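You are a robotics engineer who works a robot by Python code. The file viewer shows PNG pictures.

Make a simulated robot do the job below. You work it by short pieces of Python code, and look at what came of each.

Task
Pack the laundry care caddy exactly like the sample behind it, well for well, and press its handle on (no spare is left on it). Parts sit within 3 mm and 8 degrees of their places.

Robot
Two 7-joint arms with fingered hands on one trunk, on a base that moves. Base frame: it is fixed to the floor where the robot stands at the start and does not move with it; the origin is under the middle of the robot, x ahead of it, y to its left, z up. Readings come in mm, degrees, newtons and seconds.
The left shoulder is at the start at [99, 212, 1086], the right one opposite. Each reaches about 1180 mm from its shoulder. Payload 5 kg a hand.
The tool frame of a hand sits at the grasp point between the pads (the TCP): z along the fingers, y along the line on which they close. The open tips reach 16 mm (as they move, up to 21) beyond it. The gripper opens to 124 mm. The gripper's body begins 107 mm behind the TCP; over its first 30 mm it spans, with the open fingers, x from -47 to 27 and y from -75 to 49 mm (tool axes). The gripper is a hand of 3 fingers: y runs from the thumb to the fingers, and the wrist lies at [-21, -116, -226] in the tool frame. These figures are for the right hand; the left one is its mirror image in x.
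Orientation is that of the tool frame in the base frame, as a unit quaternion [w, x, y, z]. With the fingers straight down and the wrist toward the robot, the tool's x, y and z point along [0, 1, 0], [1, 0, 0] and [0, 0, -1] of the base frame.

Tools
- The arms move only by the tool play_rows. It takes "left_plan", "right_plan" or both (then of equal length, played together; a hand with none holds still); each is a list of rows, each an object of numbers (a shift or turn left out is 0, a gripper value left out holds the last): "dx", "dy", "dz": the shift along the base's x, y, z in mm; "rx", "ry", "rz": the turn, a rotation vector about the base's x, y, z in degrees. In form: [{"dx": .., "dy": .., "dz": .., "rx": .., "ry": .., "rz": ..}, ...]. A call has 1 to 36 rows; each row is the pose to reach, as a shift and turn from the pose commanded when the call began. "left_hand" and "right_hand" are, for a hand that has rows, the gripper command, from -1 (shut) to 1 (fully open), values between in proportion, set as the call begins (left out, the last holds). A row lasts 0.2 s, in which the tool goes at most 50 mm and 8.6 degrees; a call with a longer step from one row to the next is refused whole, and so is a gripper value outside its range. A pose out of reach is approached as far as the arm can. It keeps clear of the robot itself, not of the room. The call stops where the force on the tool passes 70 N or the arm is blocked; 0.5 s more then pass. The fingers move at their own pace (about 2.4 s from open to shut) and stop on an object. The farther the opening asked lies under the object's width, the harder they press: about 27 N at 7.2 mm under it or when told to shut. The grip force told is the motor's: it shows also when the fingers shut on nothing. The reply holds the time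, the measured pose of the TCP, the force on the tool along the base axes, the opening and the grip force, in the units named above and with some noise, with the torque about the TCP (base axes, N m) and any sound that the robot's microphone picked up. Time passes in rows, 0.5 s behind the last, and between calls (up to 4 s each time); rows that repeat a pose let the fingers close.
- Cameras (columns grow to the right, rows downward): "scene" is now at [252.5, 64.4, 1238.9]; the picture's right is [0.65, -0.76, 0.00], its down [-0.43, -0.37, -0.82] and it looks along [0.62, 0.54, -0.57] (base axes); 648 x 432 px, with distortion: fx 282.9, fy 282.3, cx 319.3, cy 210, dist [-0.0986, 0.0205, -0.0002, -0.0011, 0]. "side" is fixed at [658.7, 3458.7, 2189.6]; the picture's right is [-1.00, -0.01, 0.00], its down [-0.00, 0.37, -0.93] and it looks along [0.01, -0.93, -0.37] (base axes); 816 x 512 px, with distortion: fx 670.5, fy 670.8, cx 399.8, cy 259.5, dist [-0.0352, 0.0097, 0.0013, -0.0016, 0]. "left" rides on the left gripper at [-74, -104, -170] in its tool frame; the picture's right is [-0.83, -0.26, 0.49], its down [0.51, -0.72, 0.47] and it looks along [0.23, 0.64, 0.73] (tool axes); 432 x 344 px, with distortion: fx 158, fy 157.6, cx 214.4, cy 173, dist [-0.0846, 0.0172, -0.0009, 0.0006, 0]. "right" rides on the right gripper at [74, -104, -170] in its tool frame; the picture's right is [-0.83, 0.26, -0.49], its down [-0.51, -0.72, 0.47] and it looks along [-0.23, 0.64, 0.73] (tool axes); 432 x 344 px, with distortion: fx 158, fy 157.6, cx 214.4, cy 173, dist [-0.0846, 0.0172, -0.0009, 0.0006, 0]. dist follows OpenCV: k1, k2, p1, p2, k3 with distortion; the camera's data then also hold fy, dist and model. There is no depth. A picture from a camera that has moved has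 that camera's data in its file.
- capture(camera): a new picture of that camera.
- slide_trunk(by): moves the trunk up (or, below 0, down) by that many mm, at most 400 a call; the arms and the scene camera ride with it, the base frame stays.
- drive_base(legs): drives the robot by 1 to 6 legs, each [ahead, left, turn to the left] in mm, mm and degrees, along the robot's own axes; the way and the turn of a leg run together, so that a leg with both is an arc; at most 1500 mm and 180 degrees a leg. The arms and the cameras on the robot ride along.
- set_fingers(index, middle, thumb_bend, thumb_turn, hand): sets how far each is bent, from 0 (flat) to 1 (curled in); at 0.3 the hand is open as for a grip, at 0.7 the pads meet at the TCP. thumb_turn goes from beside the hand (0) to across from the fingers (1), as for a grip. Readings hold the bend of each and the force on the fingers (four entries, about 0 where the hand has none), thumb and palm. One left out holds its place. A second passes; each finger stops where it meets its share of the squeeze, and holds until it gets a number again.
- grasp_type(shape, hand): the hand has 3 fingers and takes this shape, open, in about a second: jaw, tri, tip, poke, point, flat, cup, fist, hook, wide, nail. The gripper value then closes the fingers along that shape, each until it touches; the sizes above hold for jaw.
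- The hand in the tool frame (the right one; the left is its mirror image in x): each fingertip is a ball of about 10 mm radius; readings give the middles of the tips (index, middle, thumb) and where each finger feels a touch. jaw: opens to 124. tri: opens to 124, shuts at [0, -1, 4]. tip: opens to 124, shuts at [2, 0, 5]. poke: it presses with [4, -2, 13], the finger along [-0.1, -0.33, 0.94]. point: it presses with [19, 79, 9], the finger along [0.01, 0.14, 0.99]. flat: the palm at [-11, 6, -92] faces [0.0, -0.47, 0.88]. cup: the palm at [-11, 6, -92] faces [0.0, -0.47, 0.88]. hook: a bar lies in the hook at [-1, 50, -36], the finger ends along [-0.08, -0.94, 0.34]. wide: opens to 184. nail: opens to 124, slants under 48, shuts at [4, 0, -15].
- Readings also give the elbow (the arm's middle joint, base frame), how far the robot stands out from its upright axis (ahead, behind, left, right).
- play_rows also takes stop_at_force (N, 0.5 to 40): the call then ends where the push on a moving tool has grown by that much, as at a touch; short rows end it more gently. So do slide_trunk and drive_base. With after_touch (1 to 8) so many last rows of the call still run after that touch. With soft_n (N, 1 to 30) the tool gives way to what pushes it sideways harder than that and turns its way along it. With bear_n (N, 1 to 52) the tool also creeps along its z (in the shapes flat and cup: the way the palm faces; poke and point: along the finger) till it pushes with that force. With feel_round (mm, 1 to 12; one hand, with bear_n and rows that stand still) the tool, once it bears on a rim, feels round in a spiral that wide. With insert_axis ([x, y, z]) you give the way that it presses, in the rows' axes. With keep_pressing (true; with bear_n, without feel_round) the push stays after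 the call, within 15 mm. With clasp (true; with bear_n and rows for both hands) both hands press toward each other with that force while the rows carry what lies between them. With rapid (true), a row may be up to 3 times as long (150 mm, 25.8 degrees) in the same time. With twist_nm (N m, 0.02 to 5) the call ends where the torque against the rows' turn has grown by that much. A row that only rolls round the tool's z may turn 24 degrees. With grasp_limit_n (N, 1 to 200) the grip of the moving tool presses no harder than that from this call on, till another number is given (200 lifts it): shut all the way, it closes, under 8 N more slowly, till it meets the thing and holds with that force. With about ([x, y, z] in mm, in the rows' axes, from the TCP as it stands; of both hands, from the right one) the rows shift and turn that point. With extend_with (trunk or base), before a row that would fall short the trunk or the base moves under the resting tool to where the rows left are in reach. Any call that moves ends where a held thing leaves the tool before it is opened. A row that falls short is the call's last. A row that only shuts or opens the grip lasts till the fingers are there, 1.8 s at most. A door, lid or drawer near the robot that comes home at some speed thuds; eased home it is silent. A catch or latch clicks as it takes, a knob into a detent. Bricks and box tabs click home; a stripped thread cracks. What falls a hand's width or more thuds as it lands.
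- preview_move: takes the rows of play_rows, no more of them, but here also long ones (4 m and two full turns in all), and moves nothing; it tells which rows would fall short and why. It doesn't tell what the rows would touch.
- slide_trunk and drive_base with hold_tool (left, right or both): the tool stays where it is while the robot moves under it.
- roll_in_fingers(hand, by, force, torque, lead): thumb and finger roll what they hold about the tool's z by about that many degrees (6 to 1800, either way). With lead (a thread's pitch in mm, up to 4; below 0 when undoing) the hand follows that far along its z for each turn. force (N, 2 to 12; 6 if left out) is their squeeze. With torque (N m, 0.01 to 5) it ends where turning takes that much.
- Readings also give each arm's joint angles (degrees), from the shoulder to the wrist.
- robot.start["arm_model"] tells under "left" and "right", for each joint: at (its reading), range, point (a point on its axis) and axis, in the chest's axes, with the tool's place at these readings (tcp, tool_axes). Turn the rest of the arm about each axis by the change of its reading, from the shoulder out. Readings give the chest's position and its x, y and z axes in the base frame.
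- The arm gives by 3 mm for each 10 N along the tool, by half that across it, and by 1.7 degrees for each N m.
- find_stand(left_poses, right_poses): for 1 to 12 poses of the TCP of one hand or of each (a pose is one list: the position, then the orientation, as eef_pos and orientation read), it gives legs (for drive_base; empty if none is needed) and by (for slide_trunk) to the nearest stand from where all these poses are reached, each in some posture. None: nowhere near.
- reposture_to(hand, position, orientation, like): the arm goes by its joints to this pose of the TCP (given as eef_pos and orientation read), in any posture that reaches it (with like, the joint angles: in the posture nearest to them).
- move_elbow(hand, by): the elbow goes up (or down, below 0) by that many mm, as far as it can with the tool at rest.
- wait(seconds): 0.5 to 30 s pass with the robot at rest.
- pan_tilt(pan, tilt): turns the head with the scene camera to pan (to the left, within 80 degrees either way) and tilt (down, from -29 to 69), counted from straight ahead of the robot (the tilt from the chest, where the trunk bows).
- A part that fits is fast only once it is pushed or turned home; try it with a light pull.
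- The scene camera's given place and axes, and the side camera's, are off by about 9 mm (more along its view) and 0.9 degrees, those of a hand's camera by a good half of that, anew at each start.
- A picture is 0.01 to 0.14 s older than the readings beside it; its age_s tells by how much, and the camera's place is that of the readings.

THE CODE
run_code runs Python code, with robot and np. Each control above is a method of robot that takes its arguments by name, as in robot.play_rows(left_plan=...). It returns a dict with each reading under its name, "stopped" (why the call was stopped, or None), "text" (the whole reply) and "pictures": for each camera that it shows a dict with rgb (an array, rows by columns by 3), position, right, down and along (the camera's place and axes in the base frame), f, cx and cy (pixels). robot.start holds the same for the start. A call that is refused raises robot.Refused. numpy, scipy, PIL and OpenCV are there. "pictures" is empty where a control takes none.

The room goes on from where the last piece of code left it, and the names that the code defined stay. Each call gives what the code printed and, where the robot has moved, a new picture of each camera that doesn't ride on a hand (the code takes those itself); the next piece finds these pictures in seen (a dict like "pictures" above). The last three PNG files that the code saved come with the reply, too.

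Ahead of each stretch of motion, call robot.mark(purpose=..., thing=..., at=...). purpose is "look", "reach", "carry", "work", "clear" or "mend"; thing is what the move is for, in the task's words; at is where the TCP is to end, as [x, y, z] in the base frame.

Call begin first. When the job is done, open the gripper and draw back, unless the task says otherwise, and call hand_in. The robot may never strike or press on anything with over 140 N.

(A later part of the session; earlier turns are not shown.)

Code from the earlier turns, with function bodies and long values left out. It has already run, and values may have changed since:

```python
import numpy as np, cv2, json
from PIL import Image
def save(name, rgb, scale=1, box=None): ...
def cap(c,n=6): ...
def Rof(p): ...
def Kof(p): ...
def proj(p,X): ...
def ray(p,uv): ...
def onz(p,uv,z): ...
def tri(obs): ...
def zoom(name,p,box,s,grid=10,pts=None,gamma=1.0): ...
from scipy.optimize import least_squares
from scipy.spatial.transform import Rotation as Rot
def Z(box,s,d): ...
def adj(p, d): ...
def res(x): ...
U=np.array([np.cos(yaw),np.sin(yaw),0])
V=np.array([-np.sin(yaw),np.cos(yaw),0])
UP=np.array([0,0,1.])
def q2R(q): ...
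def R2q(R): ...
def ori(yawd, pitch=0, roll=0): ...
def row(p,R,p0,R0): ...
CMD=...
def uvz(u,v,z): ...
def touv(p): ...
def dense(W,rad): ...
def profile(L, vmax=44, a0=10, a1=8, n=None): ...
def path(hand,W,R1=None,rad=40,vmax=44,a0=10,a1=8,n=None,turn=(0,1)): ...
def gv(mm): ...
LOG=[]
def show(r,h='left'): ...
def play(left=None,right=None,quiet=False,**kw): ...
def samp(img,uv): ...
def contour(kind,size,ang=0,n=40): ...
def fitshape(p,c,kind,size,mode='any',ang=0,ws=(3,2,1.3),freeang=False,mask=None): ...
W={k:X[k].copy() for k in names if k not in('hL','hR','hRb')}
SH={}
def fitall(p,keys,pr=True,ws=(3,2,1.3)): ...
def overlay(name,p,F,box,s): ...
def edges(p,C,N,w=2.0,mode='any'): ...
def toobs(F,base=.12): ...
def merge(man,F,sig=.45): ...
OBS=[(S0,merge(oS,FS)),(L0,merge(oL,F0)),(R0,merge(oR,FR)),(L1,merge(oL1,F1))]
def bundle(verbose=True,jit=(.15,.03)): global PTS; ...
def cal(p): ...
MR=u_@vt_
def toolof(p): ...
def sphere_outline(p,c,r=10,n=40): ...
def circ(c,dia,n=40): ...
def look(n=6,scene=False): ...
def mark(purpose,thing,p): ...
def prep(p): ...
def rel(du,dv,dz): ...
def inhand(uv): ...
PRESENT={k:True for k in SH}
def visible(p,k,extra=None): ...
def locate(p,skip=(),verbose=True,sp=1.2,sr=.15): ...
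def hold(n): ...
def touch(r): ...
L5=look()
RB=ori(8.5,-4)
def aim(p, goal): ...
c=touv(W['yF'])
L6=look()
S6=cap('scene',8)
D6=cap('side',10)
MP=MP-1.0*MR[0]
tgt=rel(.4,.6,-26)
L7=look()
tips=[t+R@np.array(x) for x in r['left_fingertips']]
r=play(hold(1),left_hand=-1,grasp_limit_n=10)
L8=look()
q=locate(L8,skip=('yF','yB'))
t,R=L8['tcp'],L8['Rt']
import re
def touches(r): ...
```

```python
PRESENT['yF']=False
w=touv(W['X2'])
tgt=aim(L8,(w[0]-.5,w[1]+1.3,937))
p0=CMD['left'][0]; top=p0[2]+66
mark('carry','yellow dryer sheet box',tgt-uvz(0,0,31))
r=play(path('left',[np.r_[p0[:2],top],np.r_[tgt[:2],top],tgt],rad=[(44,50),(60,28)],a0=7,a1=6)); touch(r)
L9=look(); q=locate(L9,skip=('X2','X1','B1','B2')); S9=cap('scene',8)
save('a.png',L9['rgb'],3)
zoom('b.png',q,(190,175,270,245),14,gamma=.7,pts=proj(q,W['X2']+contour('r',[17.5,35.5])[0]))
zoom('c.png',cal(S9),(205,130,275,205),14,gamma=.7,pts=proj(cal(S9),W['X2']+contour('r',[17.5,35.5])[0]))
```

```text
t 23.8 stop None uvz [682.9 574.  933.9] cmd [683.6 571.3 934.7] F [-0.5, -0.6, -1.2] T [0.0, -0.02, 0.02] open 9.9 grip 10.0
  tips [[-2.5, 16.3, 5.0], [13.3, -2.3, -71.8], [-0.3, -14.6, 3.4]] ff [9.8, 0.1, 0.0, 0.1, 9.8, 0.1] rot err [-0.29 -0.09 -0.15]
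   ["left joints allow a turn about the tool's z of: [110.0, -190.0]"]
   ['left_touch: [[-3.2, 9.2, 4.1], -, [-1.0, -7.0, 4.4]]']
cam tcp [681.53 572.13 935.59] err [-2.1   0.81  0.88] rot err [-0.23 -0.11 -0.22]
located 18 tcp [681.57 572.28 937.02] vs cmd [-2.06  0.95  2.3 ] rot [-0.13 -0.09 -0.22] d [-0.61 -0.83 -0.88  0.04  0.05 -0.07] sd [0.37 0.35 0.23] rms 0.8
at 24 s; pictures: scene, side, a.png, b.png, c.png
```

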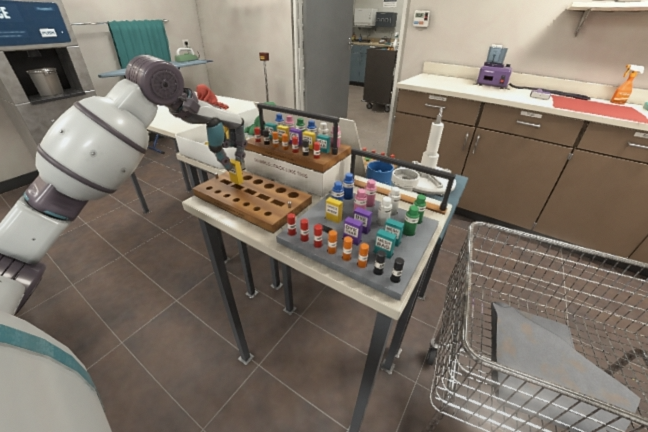

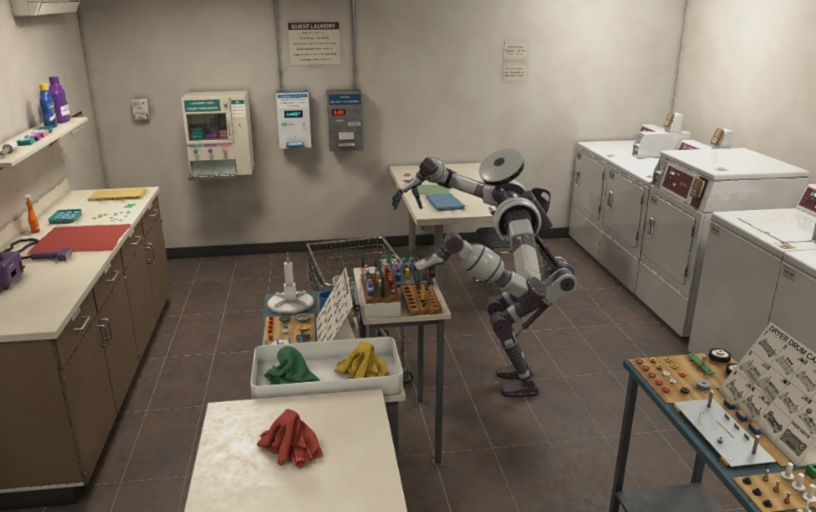

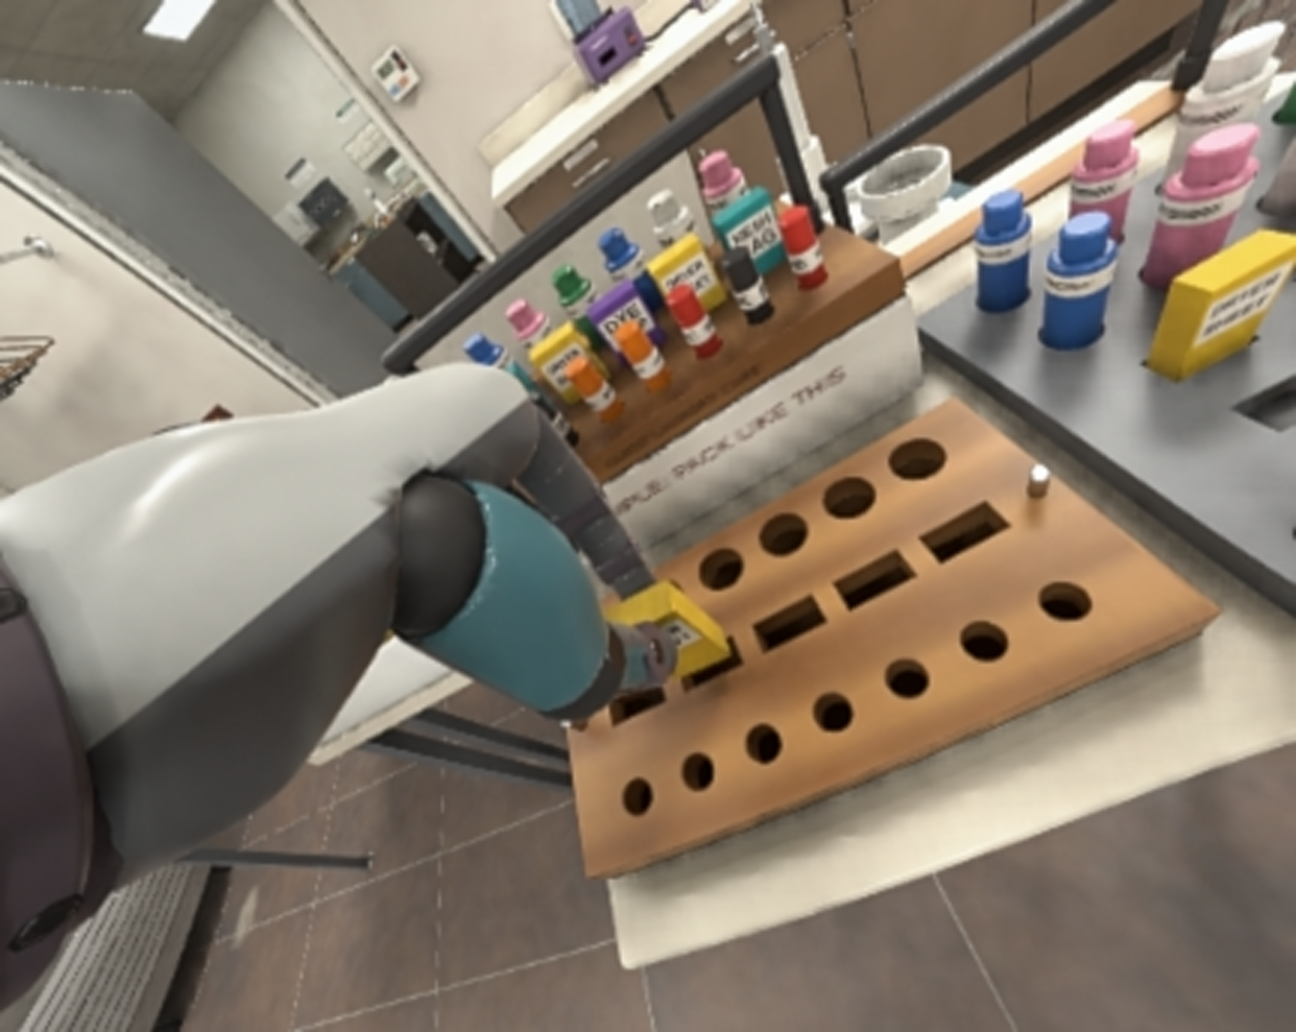

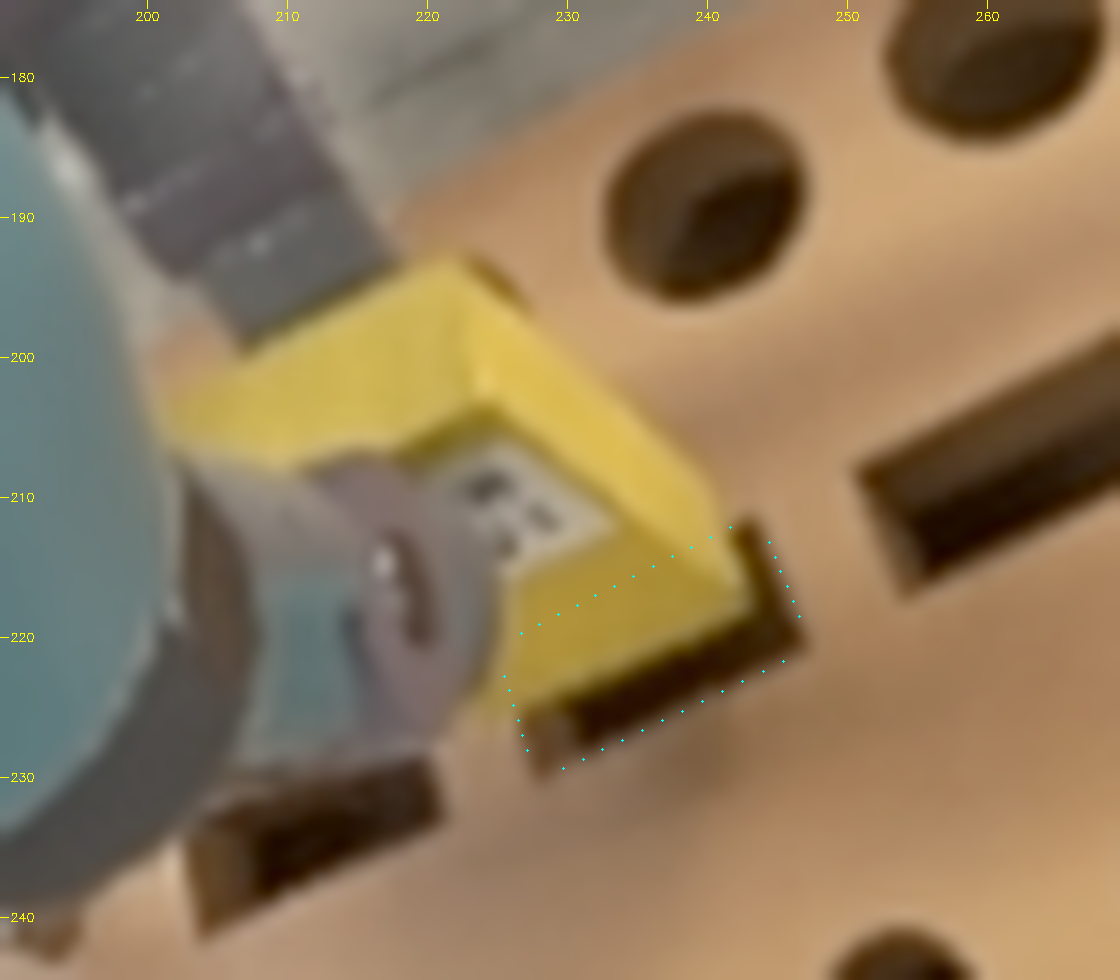

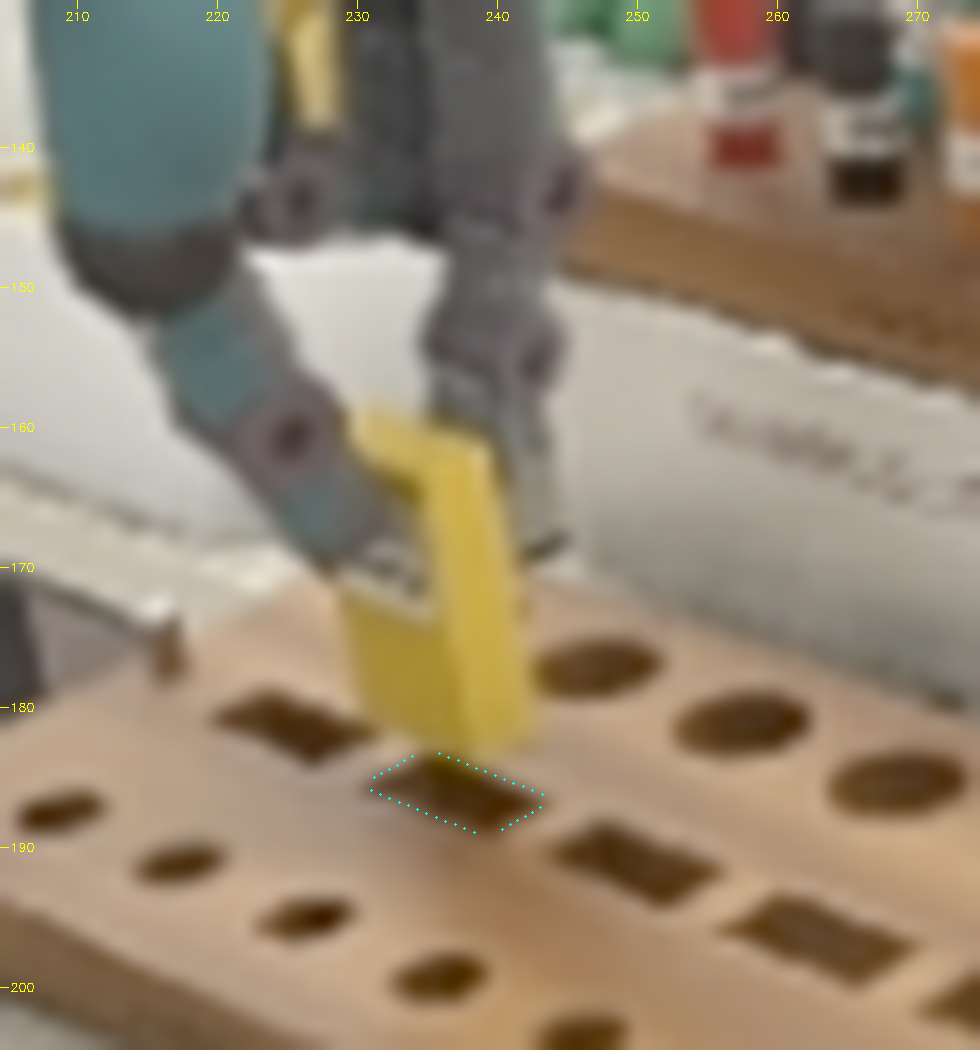

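```python
for p in (L5,L9): OBS.append((p,dict(p['o'])))
so=bundle(verbose=False,jit=(0.8,.1))
for k in SH:
    if k in PTS: W[k]=PTS[k].copy()
print({k:np.round(touv(W[k]),1).tolist() for k in sorted(W) if k[0] in 'BXS'})
print({k:np.round(f['size'],1).tolist() for k,f in L9['F'].items() if k[0] in 'BXS'})
def locate_scene(p,skip=()):
    prep(p); q0=cal(p); q=q0; d=np.zeros(6)
    keys=[k for k in SH if PRESENT[k] and k not in skip and k[0] in 'BXS']
    F={k:fitshape(q,W[k],*SH[k],ws=(1.5,1.2)) for k in keys}
    o={k:f['uv'] for k,f in F.items() if f['good']>.9}; ks=list(o)
    if ks:
        res=lambda d: np.r_[((proj(adj(q0,d),[W[k] for k in ks])-np.array([o[k] for k in ks]))/.12).ravel(),d/np.array([.4]*3+[.04]*3)]
        d=least_squares(res,d,loss='soft_l1').x
    p['q']=adj(q0,d); return p['q']
def edge_search(p,a,n,w):
    img=prep(p); s=np.arange(-w,w+.01,.1); uv=a[:,None]+n[:,None]*s[None,:,None]
    g=samp(img,uv+n[:,None]*.4)-samp(img,uv-n[:,None]*.4); m=np.linalg.norm(g,axis=-1)
    i=(m*np.exp(-.5*(s/(w*.9))**2)).argmax(1); ar=np.arange(len(i))
    for it in range(10):
        j=np.clip(i,1,len(s)-2); i=np.where(m[ar,j+1]>m[ar,j],j+1,np.where(m[ar,j-1]>m[ar,j],j-1,j))
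    ok=(i>0)&(i<len(s)-1)
    return a+n*s[i][:,None],m[ar,i]*ok
BU=np.array([U,V,UP]).T
def frame(x): return BU@Rot.from_rotvec(np.radians(x[3:6])).as_matrix()
BOX=[16.0,33.8]
def box_pts(x,cam):
    # x: bottom centre (u,v,z), tilt about u, v, z (deg), length
    a,b,L=BOX[0]/2,BOX[1]/2,x[6]; seg=[]
    if cam=='left':
        seg=[((a,-b,L*.05),(a,-b,L*.8),14),((-a*.7,-b,0),(a*.6,-b,0),7),((-a,-b*.85,0),(-a,b*.7,0),14),((a,-b*.8,L),(a,b*.2,L),8),((-a,-b*.85,L),(-a,-b*.45,L),3),((-a,-b,L*.15),(-a,-b,L*.4),5)]
    else:
        seg=[((a,-b,L*.08),(a,-b,L*.7),8),((-a*.6,-b,0),(a*.6,-b,0),3),((-a,-b*.8,0),(-a,b*.8,0),6),((-a,b,L*.08),(-a,b,L*.45),6)]
    P=[];T=[]
    for p0,p1,n in seg:
        p0=np.array(p0);p1=np.array(p1)
        for t in np.linspace(0,1,n): P.append(p0+(p1-p0)*t); T.append((p1-p0)/np.linalg.norm(p1-p0))
    F=frame(x); return uvz(*x[:3])+np.array(P)@F.T,np.array(T)@F.T
def fit3d(ptsf,x0,sig,qs,extra=None,ws=(3,2,1.3,1.0)):
    x=np.array(x0,float); x0=x.copy()
    for w in ws:
        E=[]
        for q in qs:
            P,T=ptsf(x,q); a=proj(q,P); t=proj(q,P+T*.2)-a; t/=np.linalg.norm(t,axis=1,keepdims=True); n=np.c_[t[:,1],-t[:,0]]
            e,m=edge_search(q,a,n,w if q['cam']=='left' else max(1,w*.6)); E.append((e,n,np.clip(m/25,0,1)))
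        def res(y):
            r=[((proj(q,ptsf(y,q)[0])-e)*n).sum(1)*wt/.25 for q,(e,n,wt) in zip(qs,E)]
            r.append((y-x0)/np.array(sig))
            if extra: r.append(extra(y))
            return np.concatenate(r)
        so=least_squares(res,x,loss='soft_l1'); x=so.x
    sd=np.sqrt(np.diag(np.linalg.inv(so.jac.T@so.jac)))
    return x,sd,float(np.sqrt(np.mean(so.fun**2)))
def side_by_side(name,items):
    ims=[]
    for q,box,s,pts in items:
        zoom('_t.png',q,box,s,gamma=.75,pts=pts); ims.append(np.array(Image.open('_t.png')))
    import os; os.remove('_t.png')
    H=max(i.shape[0] for i in ims); Image.fromarray(np.concatenate([np.pad(i,((0,H-i.shape[0]),(0,6),(0,0))) for i in ims],1)).save(name)
q=locate(L9,skip=('X2','X1','B1','B2')); prep(S9); qs=locate_scene(S9,skip=('X2','B2'))
t=touv(L9['tcp'])
bp=lambda x,q: box_pts(x,q['cam'])
x,sd,rms=fit3d(bp,[t[0]+.8,t[1]-1.3,t[2]-58,0,0,0,62],[3,3,4,3,3,5,4],[q,qs],extra=lambda y:[(y[2]+y[6]-(t[2]+3.9))/.5])
print(np.round(x,2),np.round(sd,2),rms,'well',np.round(touv(W['X2']),2))
def sbox(qs,P,h=26):
    c=proj(qs,P)[0]; return (int(c[0]-h*.8),int(c[1]-h),int(c[0]+h*.8),int(c[1]+h*.8))
side_by_side('a.png',[(q,(195,182,255,236),12,proj(q,bp(x,q)[0])),(qs,sbox(qs,uvz(*x[:3])+15*UP),14,proj(qs,bp(x,qs)[0]))])
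```

```text
scene [-3.34 -0.64 -1.93 -0.37  0.69  1.17] +- [2.43 2.31 2.77 0.14 0.17 0.14]
left [-0.44 -0.37  1.7   0.23  0.16  0.23] +- [1.94 1.96 2.46 0.11 0.1  0.12]
right [ 0.32  0.46  0.    0.26 -0.08 -0.45] +- [2.06 2.04 2.5  0.21 0.22 0.21]
jit [[-0.08, -0.02, -0.02, -0.01, 0.02, 0.03], [-0.29, 0.06, 0.54, -0.05, 0.0, 0.02], [0.03, 0.04, 0.0, 0.03, -0.01, -0.05], [-0.18, 0.09, 0.37, 0.02, -0.05, 0.1], [0.28, -0.46, -1.34, -0.03, 0.05, -0.01], [0.52, 0.75, 0.99, 0.12, -0.03, -0.04], [-0.35, -0.44, -0.66, -0.01, 0.04, -0.02]]
rms [0.52, 0.63, 0.55, 0.4, 0.5, 0.42, 0.32]
{'B1': [732.4, 626.0, 866.8], 'B2': [732.5, 585.0, 866.8], 'B3': [732.5, 543.8, 866.8], 'B4': [732.4, 502.6, 866.8], 'B5': [732.3, 461.6, 866.8], 'B6': [732.3, 420.5, 866.8], 'S1': [634.2, 628.3, 866.8], 'S2': [634.2, 593.4, 866.8], 'S3': [634.0, 558.2, 866.8], 'S4': [634.1, 523.2, 866.8], 'S5': [634.1, 488.2, 866.8], 'S6': [634.1, 453.1, 866.8], 'S7': [634.0, 418.1, 866.8], 'X1': [682.3, 617.3, 866.8], 'X2': [682.3, 570.0, 866.8], 'X3': [682.2, 523.2, 866.8], 'X4': [682.2, 476.1, 866.8], 'X5': [682.2, 429.0, 866.8]}
{'B3': [27.9], 'B4': [28.1], 'B5': [27.9], 'B6': [28.1], 'S4': [17.2], 'S5': [17.2], 'S6': [17.4], 'S7': [17.4], 'X3': [17.0, 35.3], 'X4': [17.3, 35.3], 'X5': [17.4, 35.3], 'S1': [17.1], 'S2': [17.0], 'S3': [17.1]}
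located 19 tcp [681.5  572.2  936.54] vs cmd [-2.13  0.88  1.83] rot [-0.2  -0.15 -0.22] d [-0.38 -0.33 -0.67 -0.03  0.04 -0.01] sd [0.36 0.31 0.22] rms 0.44
[ 6.8333e+02  5.7051e+02  8.7932e+02 -2.8000e-01 -1.3600e+00 -2.4500e+00
  6.0930e+01] [0.3  0.22 0.53 0.41 0.43 0.52 0.67] 0.7720011413761148 well [682.28 569.99 866.8 ]
at 24 s; pictures: a.png
```

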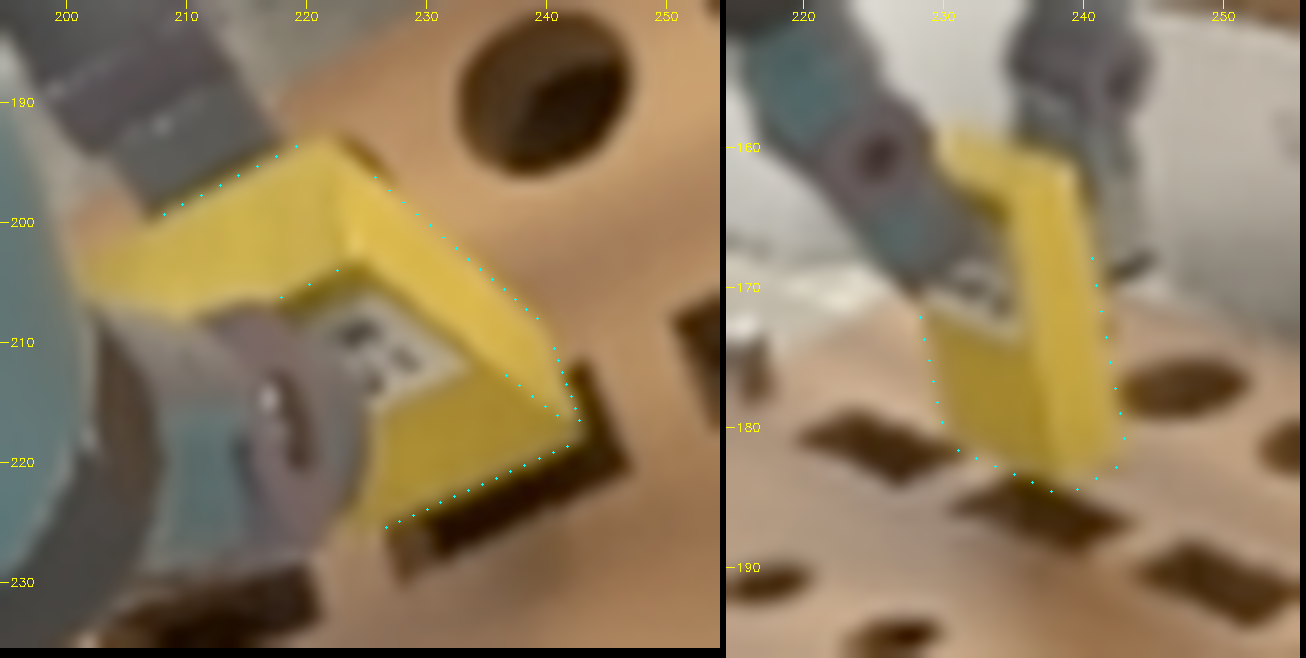

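```python
np.set_printoptions(suppress=True,linewidth=150)
MPF=np.array([-73.6,-104.1,-170.0])+np.array([-1.19,-.48,5.5])@MR
_locate0=locate
def locate(p,skip=(),verbose=True):
    q=_locate0(p,skip,verbose=False); p['tcp']=q['position']-p['Rt']@MPF
    rv=np.degrees((Rot.from_matrix(p['Rt'])*CMD['left'][1].inv()).as_rotvec())
    if verbose: print('located',len(p['o']),'tcp',np.round(touv(p['tcp']),2),'vs cmd',np.round(touv(p['tcp']-CMD['left'][0]),2),'rot',np.round(touv(rv),2),'d',np.round(p['d'],2))
    return q
def look(n=6):
    p=cap('left',n); prep(p); p['r']=LOG[-1]; return p
def insert_rows(p,x,well,zs,gain=(1,1,1),nal=3):
    # zs: heights of the part's foot over the rim, row by row
    B=uvz(*x[:3]); rv=BU@np.radians(-np.array(x[3:6])*np.array(gain)); p0,R0=CMD['left']; lever=p['tcp']-B; rows=[]
    for i,z in enumerate(zs):
        f=min(1,(i+1)/nal); f=np.sin(f*np.pi/2); dR=Rot.from_rotvec(rv*f)
        Bn=B+(well-B)*f; Bn[2]=well[2]+z
        rows.append((p0+(Bn+dR.apply(lever))-p['tcp'],dR*R0))
    return rows
q=locate(L9,skip=('X2','X1','B1','B2'))
rows=insert_rows(L9,x,W['X2'],[9.5,6,3,1,-1,-3.5,-7,-10.5,-13.5,-15.8,-17.4,-18.6,-19.6])
mark('carry','yellow dryer sheet box',rows[-1][0])
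r=play(rows,stop_at_force=3); touch(r)
L10=look(); q=locate(L10,skip=('X2','X1','B1','B2')); S10=cap('scene',8); prep(S10); qs=locate_scene(S10,skip=('X2','B2','B1'))
side_by_side('a.png',[(q,(195,182,255,236),12,proj(q,W['X2']+contour('r',[17.5,35.5])[0])),(qs,sbox(qs,W['X2']+15*UP),14,None)])
```

```text
located 19 tcp [681.97 572.62 936.13] vs cmd [-1.67  1.3   1.42] rot [-0.2  -0.15 -0.22] d [-0.38 -0.33 -0.67 -0.03  0.04 -0.01]
t 26.6 stop None uvz [682.6 571.7 902.5] cmd [683.9 570.5 902.6] F [1.3, -0.1, 1.2] T [0.01, 0.03, -0.01] open 10.3 grip 9.5
  tips [[-2.5, 16.3, 5.0], [13.3, -2.3, -71.8], [-1.4, -14.7, 3.5]] ff [10.5, 0.1, 0.1, 0.1, 10.6, 0.0] rot err [-0.05 -0.32 -0.07]
   ["left joints allow a turn about the tool's z of: [120.0, -80.0]"]
   ['left_touch: [[-2.4, 9.2, 5.0], -, [-0.4, -6.4, 4.3]]']
located 16 tcp [682.14 571.31 904.7 ] vs cmd [-1.72  0.82  2.08] rot [-0.01 -0.33 -0.01] d [-0.29 -0.5   0.29  0.03  0.12 -0.  ]
at 27 s; pictures: scene, side, a.png
```

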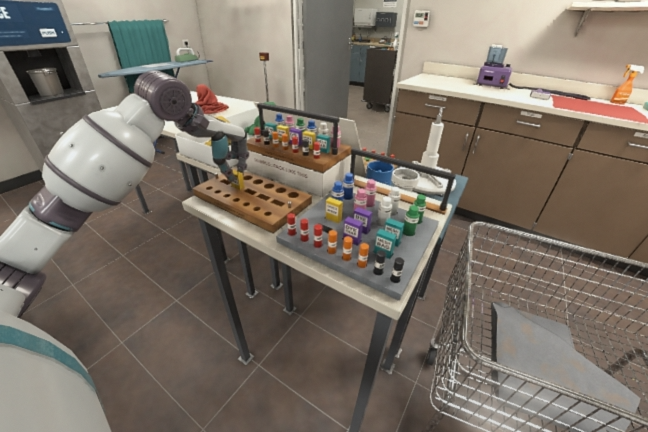

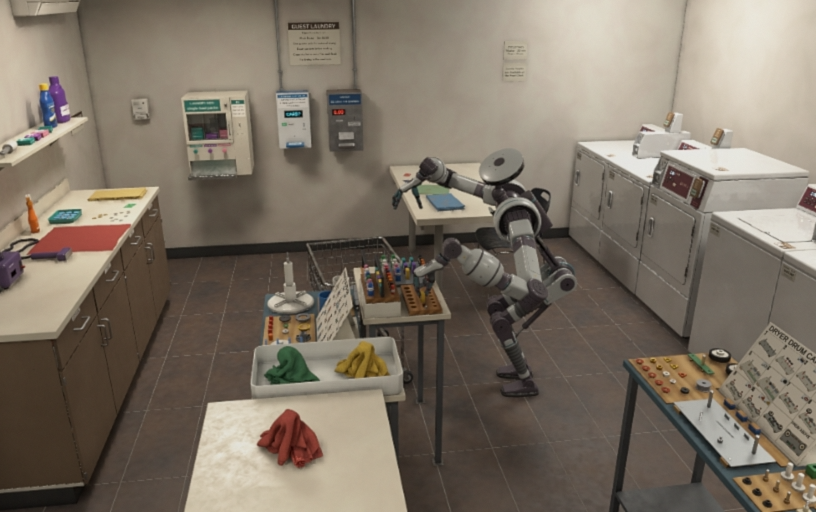

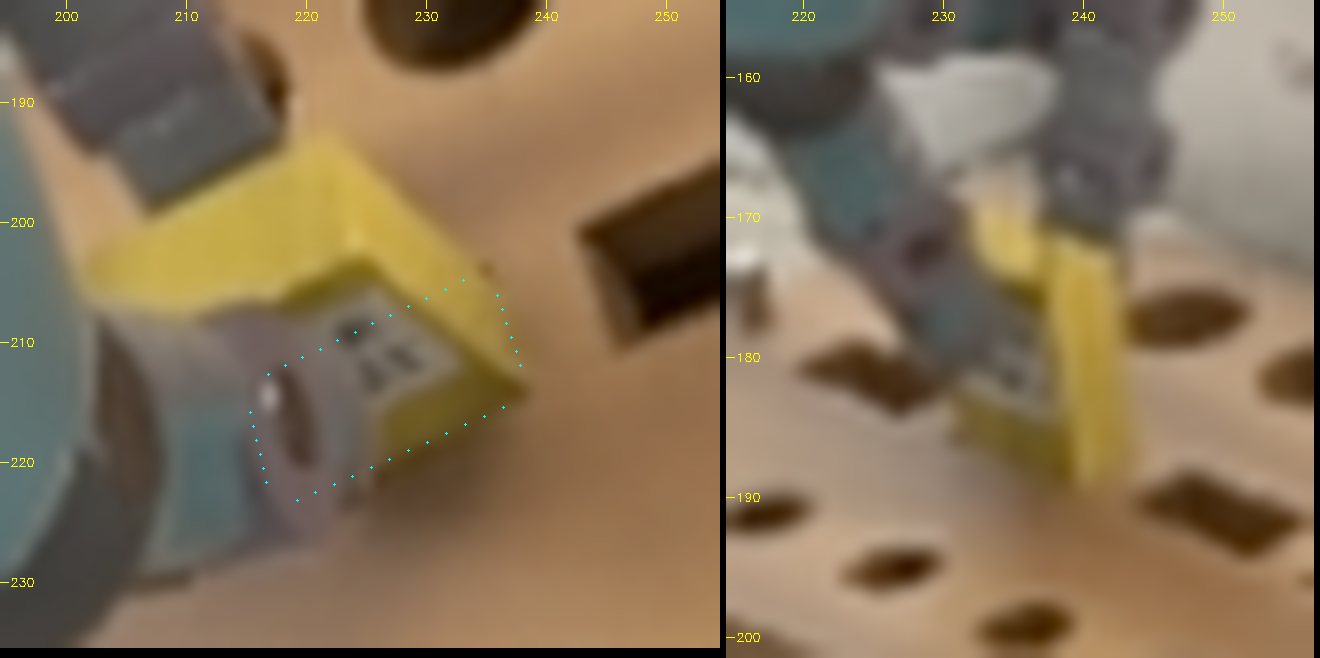

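```python
PRESENT['X2']=False; PLACED={'X2':'yF'}
OFF={'tray':np.array([-1.5,.4,1.9]),'caddy':np.array([-1.7,1.1,1.8])}
NAME={'y':'yellow dryer sheet box','t':'teal mesh bag box','p':'purple dye trap box','r':'red stick','o':'orange stick','k':'black stick','blu':'blue bottle','pin':'pink bottle','whi':'white bottle','gre':'green bottle'}
def nameof(k): return NAME.get(k[:3]) or NAME[k[0]]
def kind(k): return 'bottle' if k[:3] in NAME else ('box' if k[0] in 'ytp' else 'stick')
GR={'box':dict(d=(-1.0,1.4,-4.2),open=21,R=ori(8.5,-4),L=61)}
def grasp_goal(k): return touv(W[k])+np.array(GR[kind(k)]['d'])
def release_to(k,prev,H=948,via=(),up=24,rad0=(20,40)):
    g=GR[kind(k)]; goal=grasp_goal(k); tgt=uvz(*(goal+[0,0,up]-OFF['tray'])); p0=CMD['left'][0]; H=H-1.8
    pts=[np.r_[p0[:2],H]]+[uvz(u,v,H) for u,v in via]+[np.r_[tgt[:2],H],tgt]
    rad=[(H-p0[2]-14,rad0[1])]+[60]*len(via)+[(60,H-tgt[2])]
    rows=hold(1)+path('left',pts,g['R'],rad=rad,a0=8,a1=7,turn=(.12,.9))
    mark('reach',nameof(k),uvz(*(goal-OFF['tray'])))
    r=play(rows,left_hand=gv(g['open'])); return r
def hover_check(k,pic=True):
    global LH
    LH=look(); q=locate(LH,skip=(k,)); r=LOG[-1]
    print('goal',np.round(grasp_goal(k),1),'lateral err',np.round((touv(LH['tcp'])-grasp_goal(k))[:2],2))
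    if pic: zoom('a.png',q,(170,140,290,260),7,gamma=.75,pts=proj(q,np.concatenate([W[j]+contour(*SH[j][:2])[0] for j in SH if PRESENT[j] and j[0] not in 'BXS'])))
r=release_to('tF','X2')
hover_check('tF')
```

```text
t 31.6 stop None uvz [666.6 147.2 927.4] cmd [667.9 148.2 926.6] F [0.5, 0.4, -0.6] T [0.02, 0.03, 0.0] open 19.5 grip 0.0
  tips [[-1.6, 20.7, 5.4], [12.5, -3.6, -57.4], [0.0, -20.5, 3.7]] ff [0.0, 0.1, 0.0, 0.0, 0.0, 0.1] rot err [ 0.04 -0.22  0.19]
   ["left joints allow a turn about the tool's z of: [240.0, -100.0]"]
located 21 tcp [665.28 147.52 928.4 ] vs cmd [-2.63 -0.7   1.75] rot [ 0.08 -0.23  0.08] d [-0.47 -0.53  0.47  0.02  0.03 -0.01]
goal [666.4 148.6 904.5] lateral err [-1.13 -1.1 ]
at 32 s; pictures: scene, side, a.png
```

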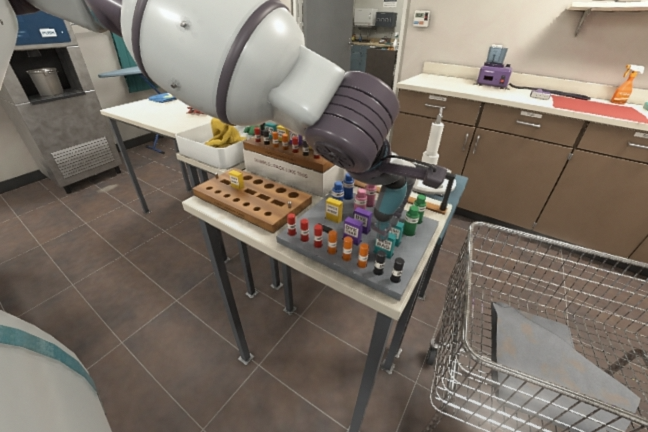

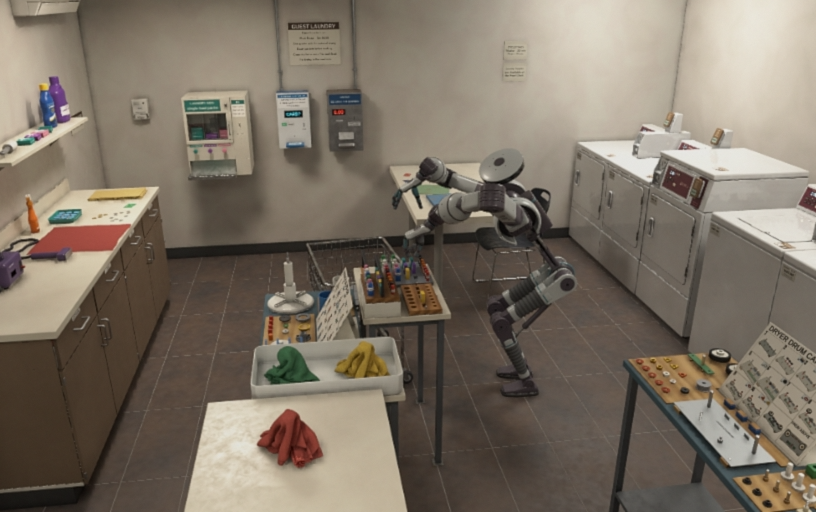

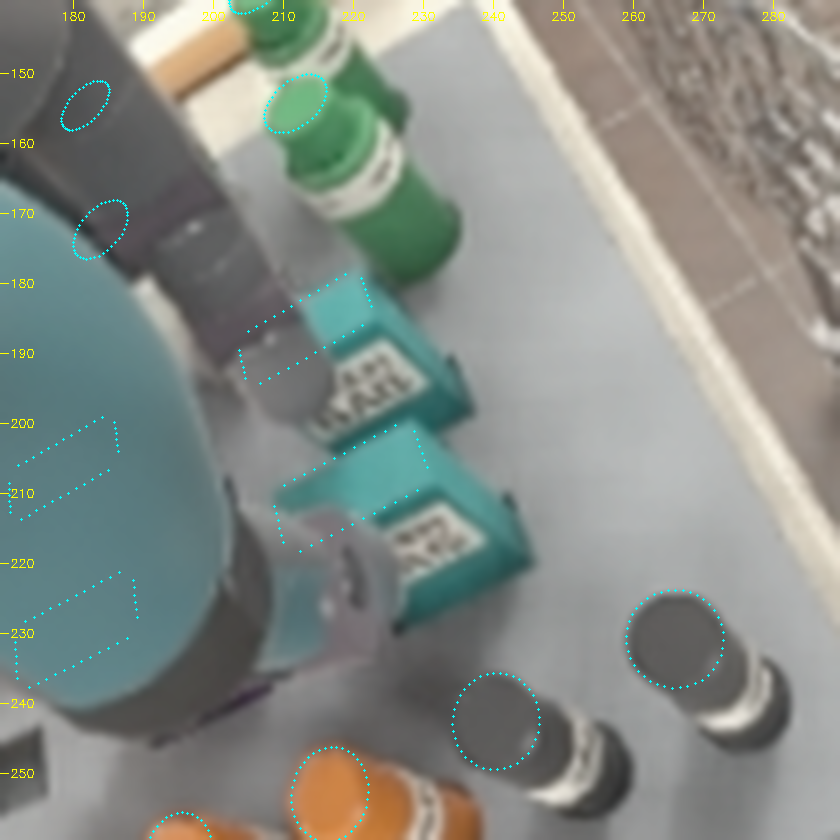

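```python
def descend(k):
    global LG
    goal=grasp_goal(k); tgt=aim(LH,goal); p0=CMD['left'][0]
    mark('reach',nameof(k),tgt)
    mid=np.r_[tgt[:2],p0[2]-7]
    r=play(path('left',[mid,tgt],rad=3,vmax=5,a0=5,a1=3),stop_at_force=3); touch(r)
    LG=look(4); locate(LG,skip=(k,)); e=touv(LG['tcp'])-goal; print('grasp err',np.round(e,2))
    return r['stopped'] is None and np.abs(e).max()<1.6 and max(r['left_finger forces'])<1.5
PRE={'box':dict(R=ori(8.5+2.4,-2.7),d=(0.2,1.6))}
def carry(k,well,H,via=(),rad0=(35,45),rad1=(40,25),gap=10,force=10):
    global GRIP
    g=GR[kind(k)]; pre=PRE[kind(k)]; w=touv(W[well]); p0=CMD['left'][0]
    GRIP=dict(k=k,well=well,top=W[k][2]-LG['tcp'][2]); foot=g['L']-GRIP['top']
    goal=np.array([w[0]+pre['d'][0],w[1]+pre['d'][1],w[2]+gap+foot]); tgt=uvz(*(goal-OFF['caddy'])); H=H-1.8
    pts=[np.r_[p0[:2],H]]+[uvz(u,v,H) for u,v in via]+[np.r_[tgt[:2],H],tgt]
    rows=hold(1)+path('left',pts,pre['R'],rad=[rad0]+[60]*len(via)+[rad1],a0=7,a1=6,turn=(.15,.85))
    mark('carry',nameof(k),tgt-uvz(0,0,gap+19))
    PRESENT[k]=False
    r=play(rows,left_hand=-1,grasp_limit_n=force); touch(r); return r
def measure_box(use_scene=True):
    global LM,XM
    well=GRIP['well']; LM=look(8); q=locate(LM,skip=(well,)); qs=[q]
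    S=cap('scene',8); s=locate_scene(S,skip=(well,))
    if use_scene: qs.append(s)
    t=touv(LM['tcp']); L=GR['box']['L']
    XM,sd,rms=fit3d(bp,[t[0]-.2,t[1]-1.6,t[2]+GRIP['top']-L,0,0,0,L],[3,3,4,3,3,5,.3],qs,extra=lambda y:[(y[2]+y[6]-(t[2]+GRIP['top']))/.4])
    print('foot - well',np.round(XM[:3]-touv(W[well]),2),'tilt',np.round(XM[3:6],2),'L',round(XM[6],1),'sd',np.round(sd,2),'rms',round(rms,2))
    side_by_side('a.png',[(q,(195,182,255,236),12,proj(q,bp(XM,q)[0])),(s,sbox(s,uvz(*XM[:3])+15*UP),14,proj(s,bp(XM,s)[0]))])
if descend('tF'):
    carry('tF','X1',990); measure_box(False)
```

```text
t 33.1 stop None uvz [669.2 151.3 901.6] cmd [669.  149.3 902.8] F [0.0, -1.3, -0.5] T [0.02, 0.03, 0.0] open 19.5 grip 0.1
  tips [[-1.6, 20.7, 5.4], [12.5, -3.6, -57.4], [0.0, -20.5, 3.7]] ff [0.0, 0.0, 0.0, 0.0, 0.0, 0.1] rot err [ 0.11 -0.14  0.19]
   ["left joints allow a turn about the tool's z of: [40.0, -90.0]"]
   []
located 17 tcp [667.2  149.92 903.97] vs cmd [-1.83  0.61  1.18] rot [ 0.09 -0.15  0.07] d [-0.8  -1.45  0.06 -0.03  0.14  0.08]
grasp err [ 0.79  1.31 -0.58]
t 38.1 stop None uvz [682.9 618.6 930.7] cmd [684.2 617.8 931.2] F [-0.2, 1.0, -0.9] T [-0.01, 0.01, 0.01] open 10.7 grip 10.1
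  tips [[-3.0, 15.3, 5.2], [12.2, -2.7, -72.3], [0.4, -15.2, 2.5]] ff [9.6, 0.0, 0.0, 0.0, 9.5, 0.0] rot err [ 0.02 -0.31 -0.1 ]
   ["left joints allow a turn about the tool's z of: [110.0, -80.0]"]
   ['left_touch: [[-2.1, 7.8, 4.8], -, [-1.6, -7.5, 4.3]]']
located 17 tcp [682.69 617.99 932.71] vs cmd [-1.52  0.17  1.47] rot [ 0.03 -0.54 -0.11] d [-1.97  0.26  0.31  0.01  0.01  0.02]
foot - well [-0.18 -0.5   9.65] tilt [1.16 0.24 0.04] L 61.0 sd [0.26 0.24 0.49 0.49 0.24 0.66 0.3 ] rms 0.46
at 38 s; pictures: scene, side, a.png
```

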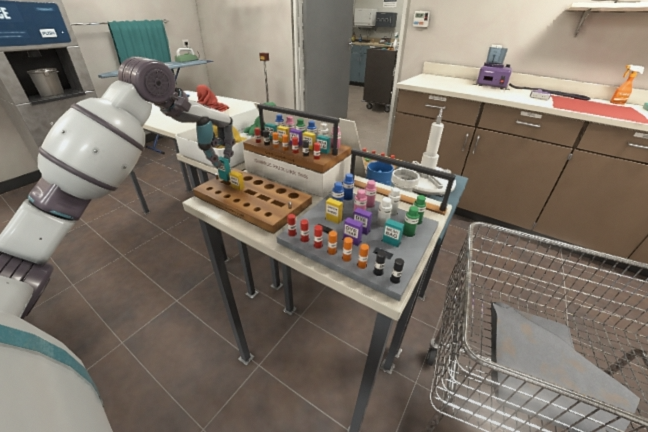

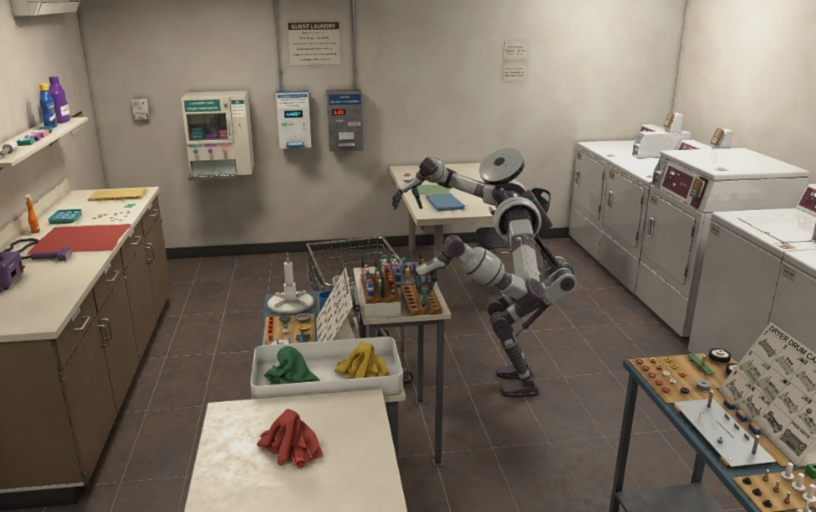

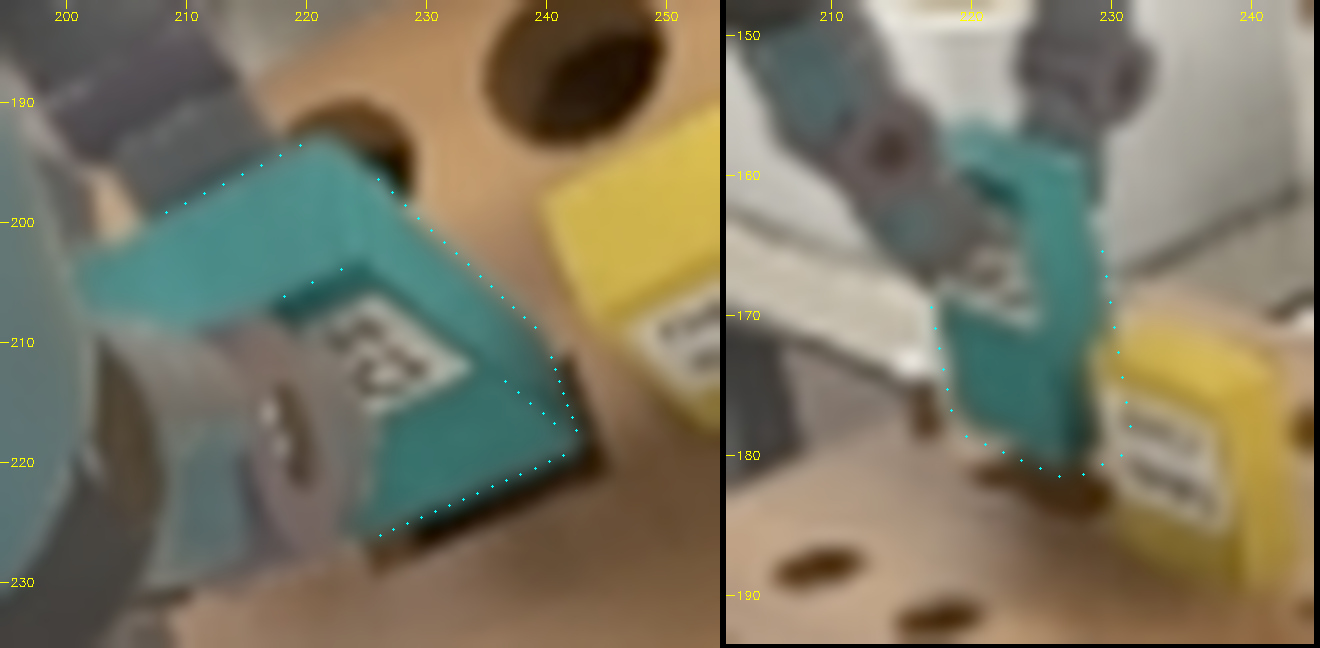

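```python
def insert(depth=19.5,gain=(.6,.8,1)):
    global LI
    well=GRIP['well']; g0=XM[2]-W[well][2]
    zs=[g0*.66,g0*.36,1.2,-1.2,-4.5,-8.8,-13,-16.2,-18.2,-19.5]
    zs=[z if z>-2 else z*depth/19.5 for z in zs]
    rows=insert_rows(LM,XM,W[well],zs,gain)
    mark('carry',nameof(GRIP['k']),rows[-1][0])
    r=play(rows,stop_at_force=3); touch(r)
    LI=look(4); q=locate(LI,skip=(well,)); top=LI['tcp'][2]+GRIP['top']
    print('top now',round(top,2),'on tray',round(W[GRIP['k']][2],2))
    ok=abs(top-W[GRIP['k']][2])<2.0 and r['left_force'][2]<9
    if ok: PRESENT[well]=False; PLACED[well]=GRIP['k']
    side_by_side('b.png',[(q,(190,175,260,240),9,proj(q,W[well]+contour(*SH[well][:2])[0]))])
    return ok
if insert():
    release_to('pF','X1'); hover_check('pF')
```

```text
t 40.5 stop None uvz [683.7 620.2 901.3] cmd [684.2 619.  902.1] F [-0.8, -0.4, -1.1] T [-0.02, -0.02, 0.0] open 10.7 grip 10.0
  tips [[-3.0, 15.3, 5.2], [12.2, -2.7, -72.3], [0.4, -15.2, 2.5]] ff [9.8, 0.1, 0.1, 0.1, 9.5, 0.0] rot err [ 0.03 -0.08  0.09]
   ["left joints allow a turn about the tool's z of: [110.0, -90.0]"]
   ['left_touch: [[-2.5, 8.1, 4.9], -, [-1.5, -8.1, 4.4]]']
located 16 tcp [682.93 619.61 903.38] vs cmd [-1.28  0.61  1.3 ] rot [-0.08 -0.14 -0.04] d [-0.68  0.2   0.81  0.02  0.09  0.02]
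top now 908.15 on tray 908.74
t 45.6 stop None uvz [668.1 220.9 926.5] cmd [668.  218.5 926.6] F [-1.0, -1.9, 0.1] T [-0.01, -0.04, 0.02] open 20.3 grip 0.1
  tips [[-2.6, 19.1, 5.4], [11.5, -4.1, -56.6], [-0.1, -21.3, 2.7]] ff [0.1, 0.1, 0.0, 0.0, 0.0, 0.0] rot err [-0.23  0.16 -0.07]
   ["left joints allow a turn about the tool's z of: [230.0, -100.0]"]
located 24 tcp [667.36 220.09 928.72] vs cmd [-0.66  1.55  2.07] rot [-0.02  0.17  0.05] d [-1.01  0.36  0.58  0.03  0.11  0.01]
goal [666.5 218.9 904.5] lateral err [0.84 1.15]
at 46 s; pictures: scene, side, b.png, a.png
```

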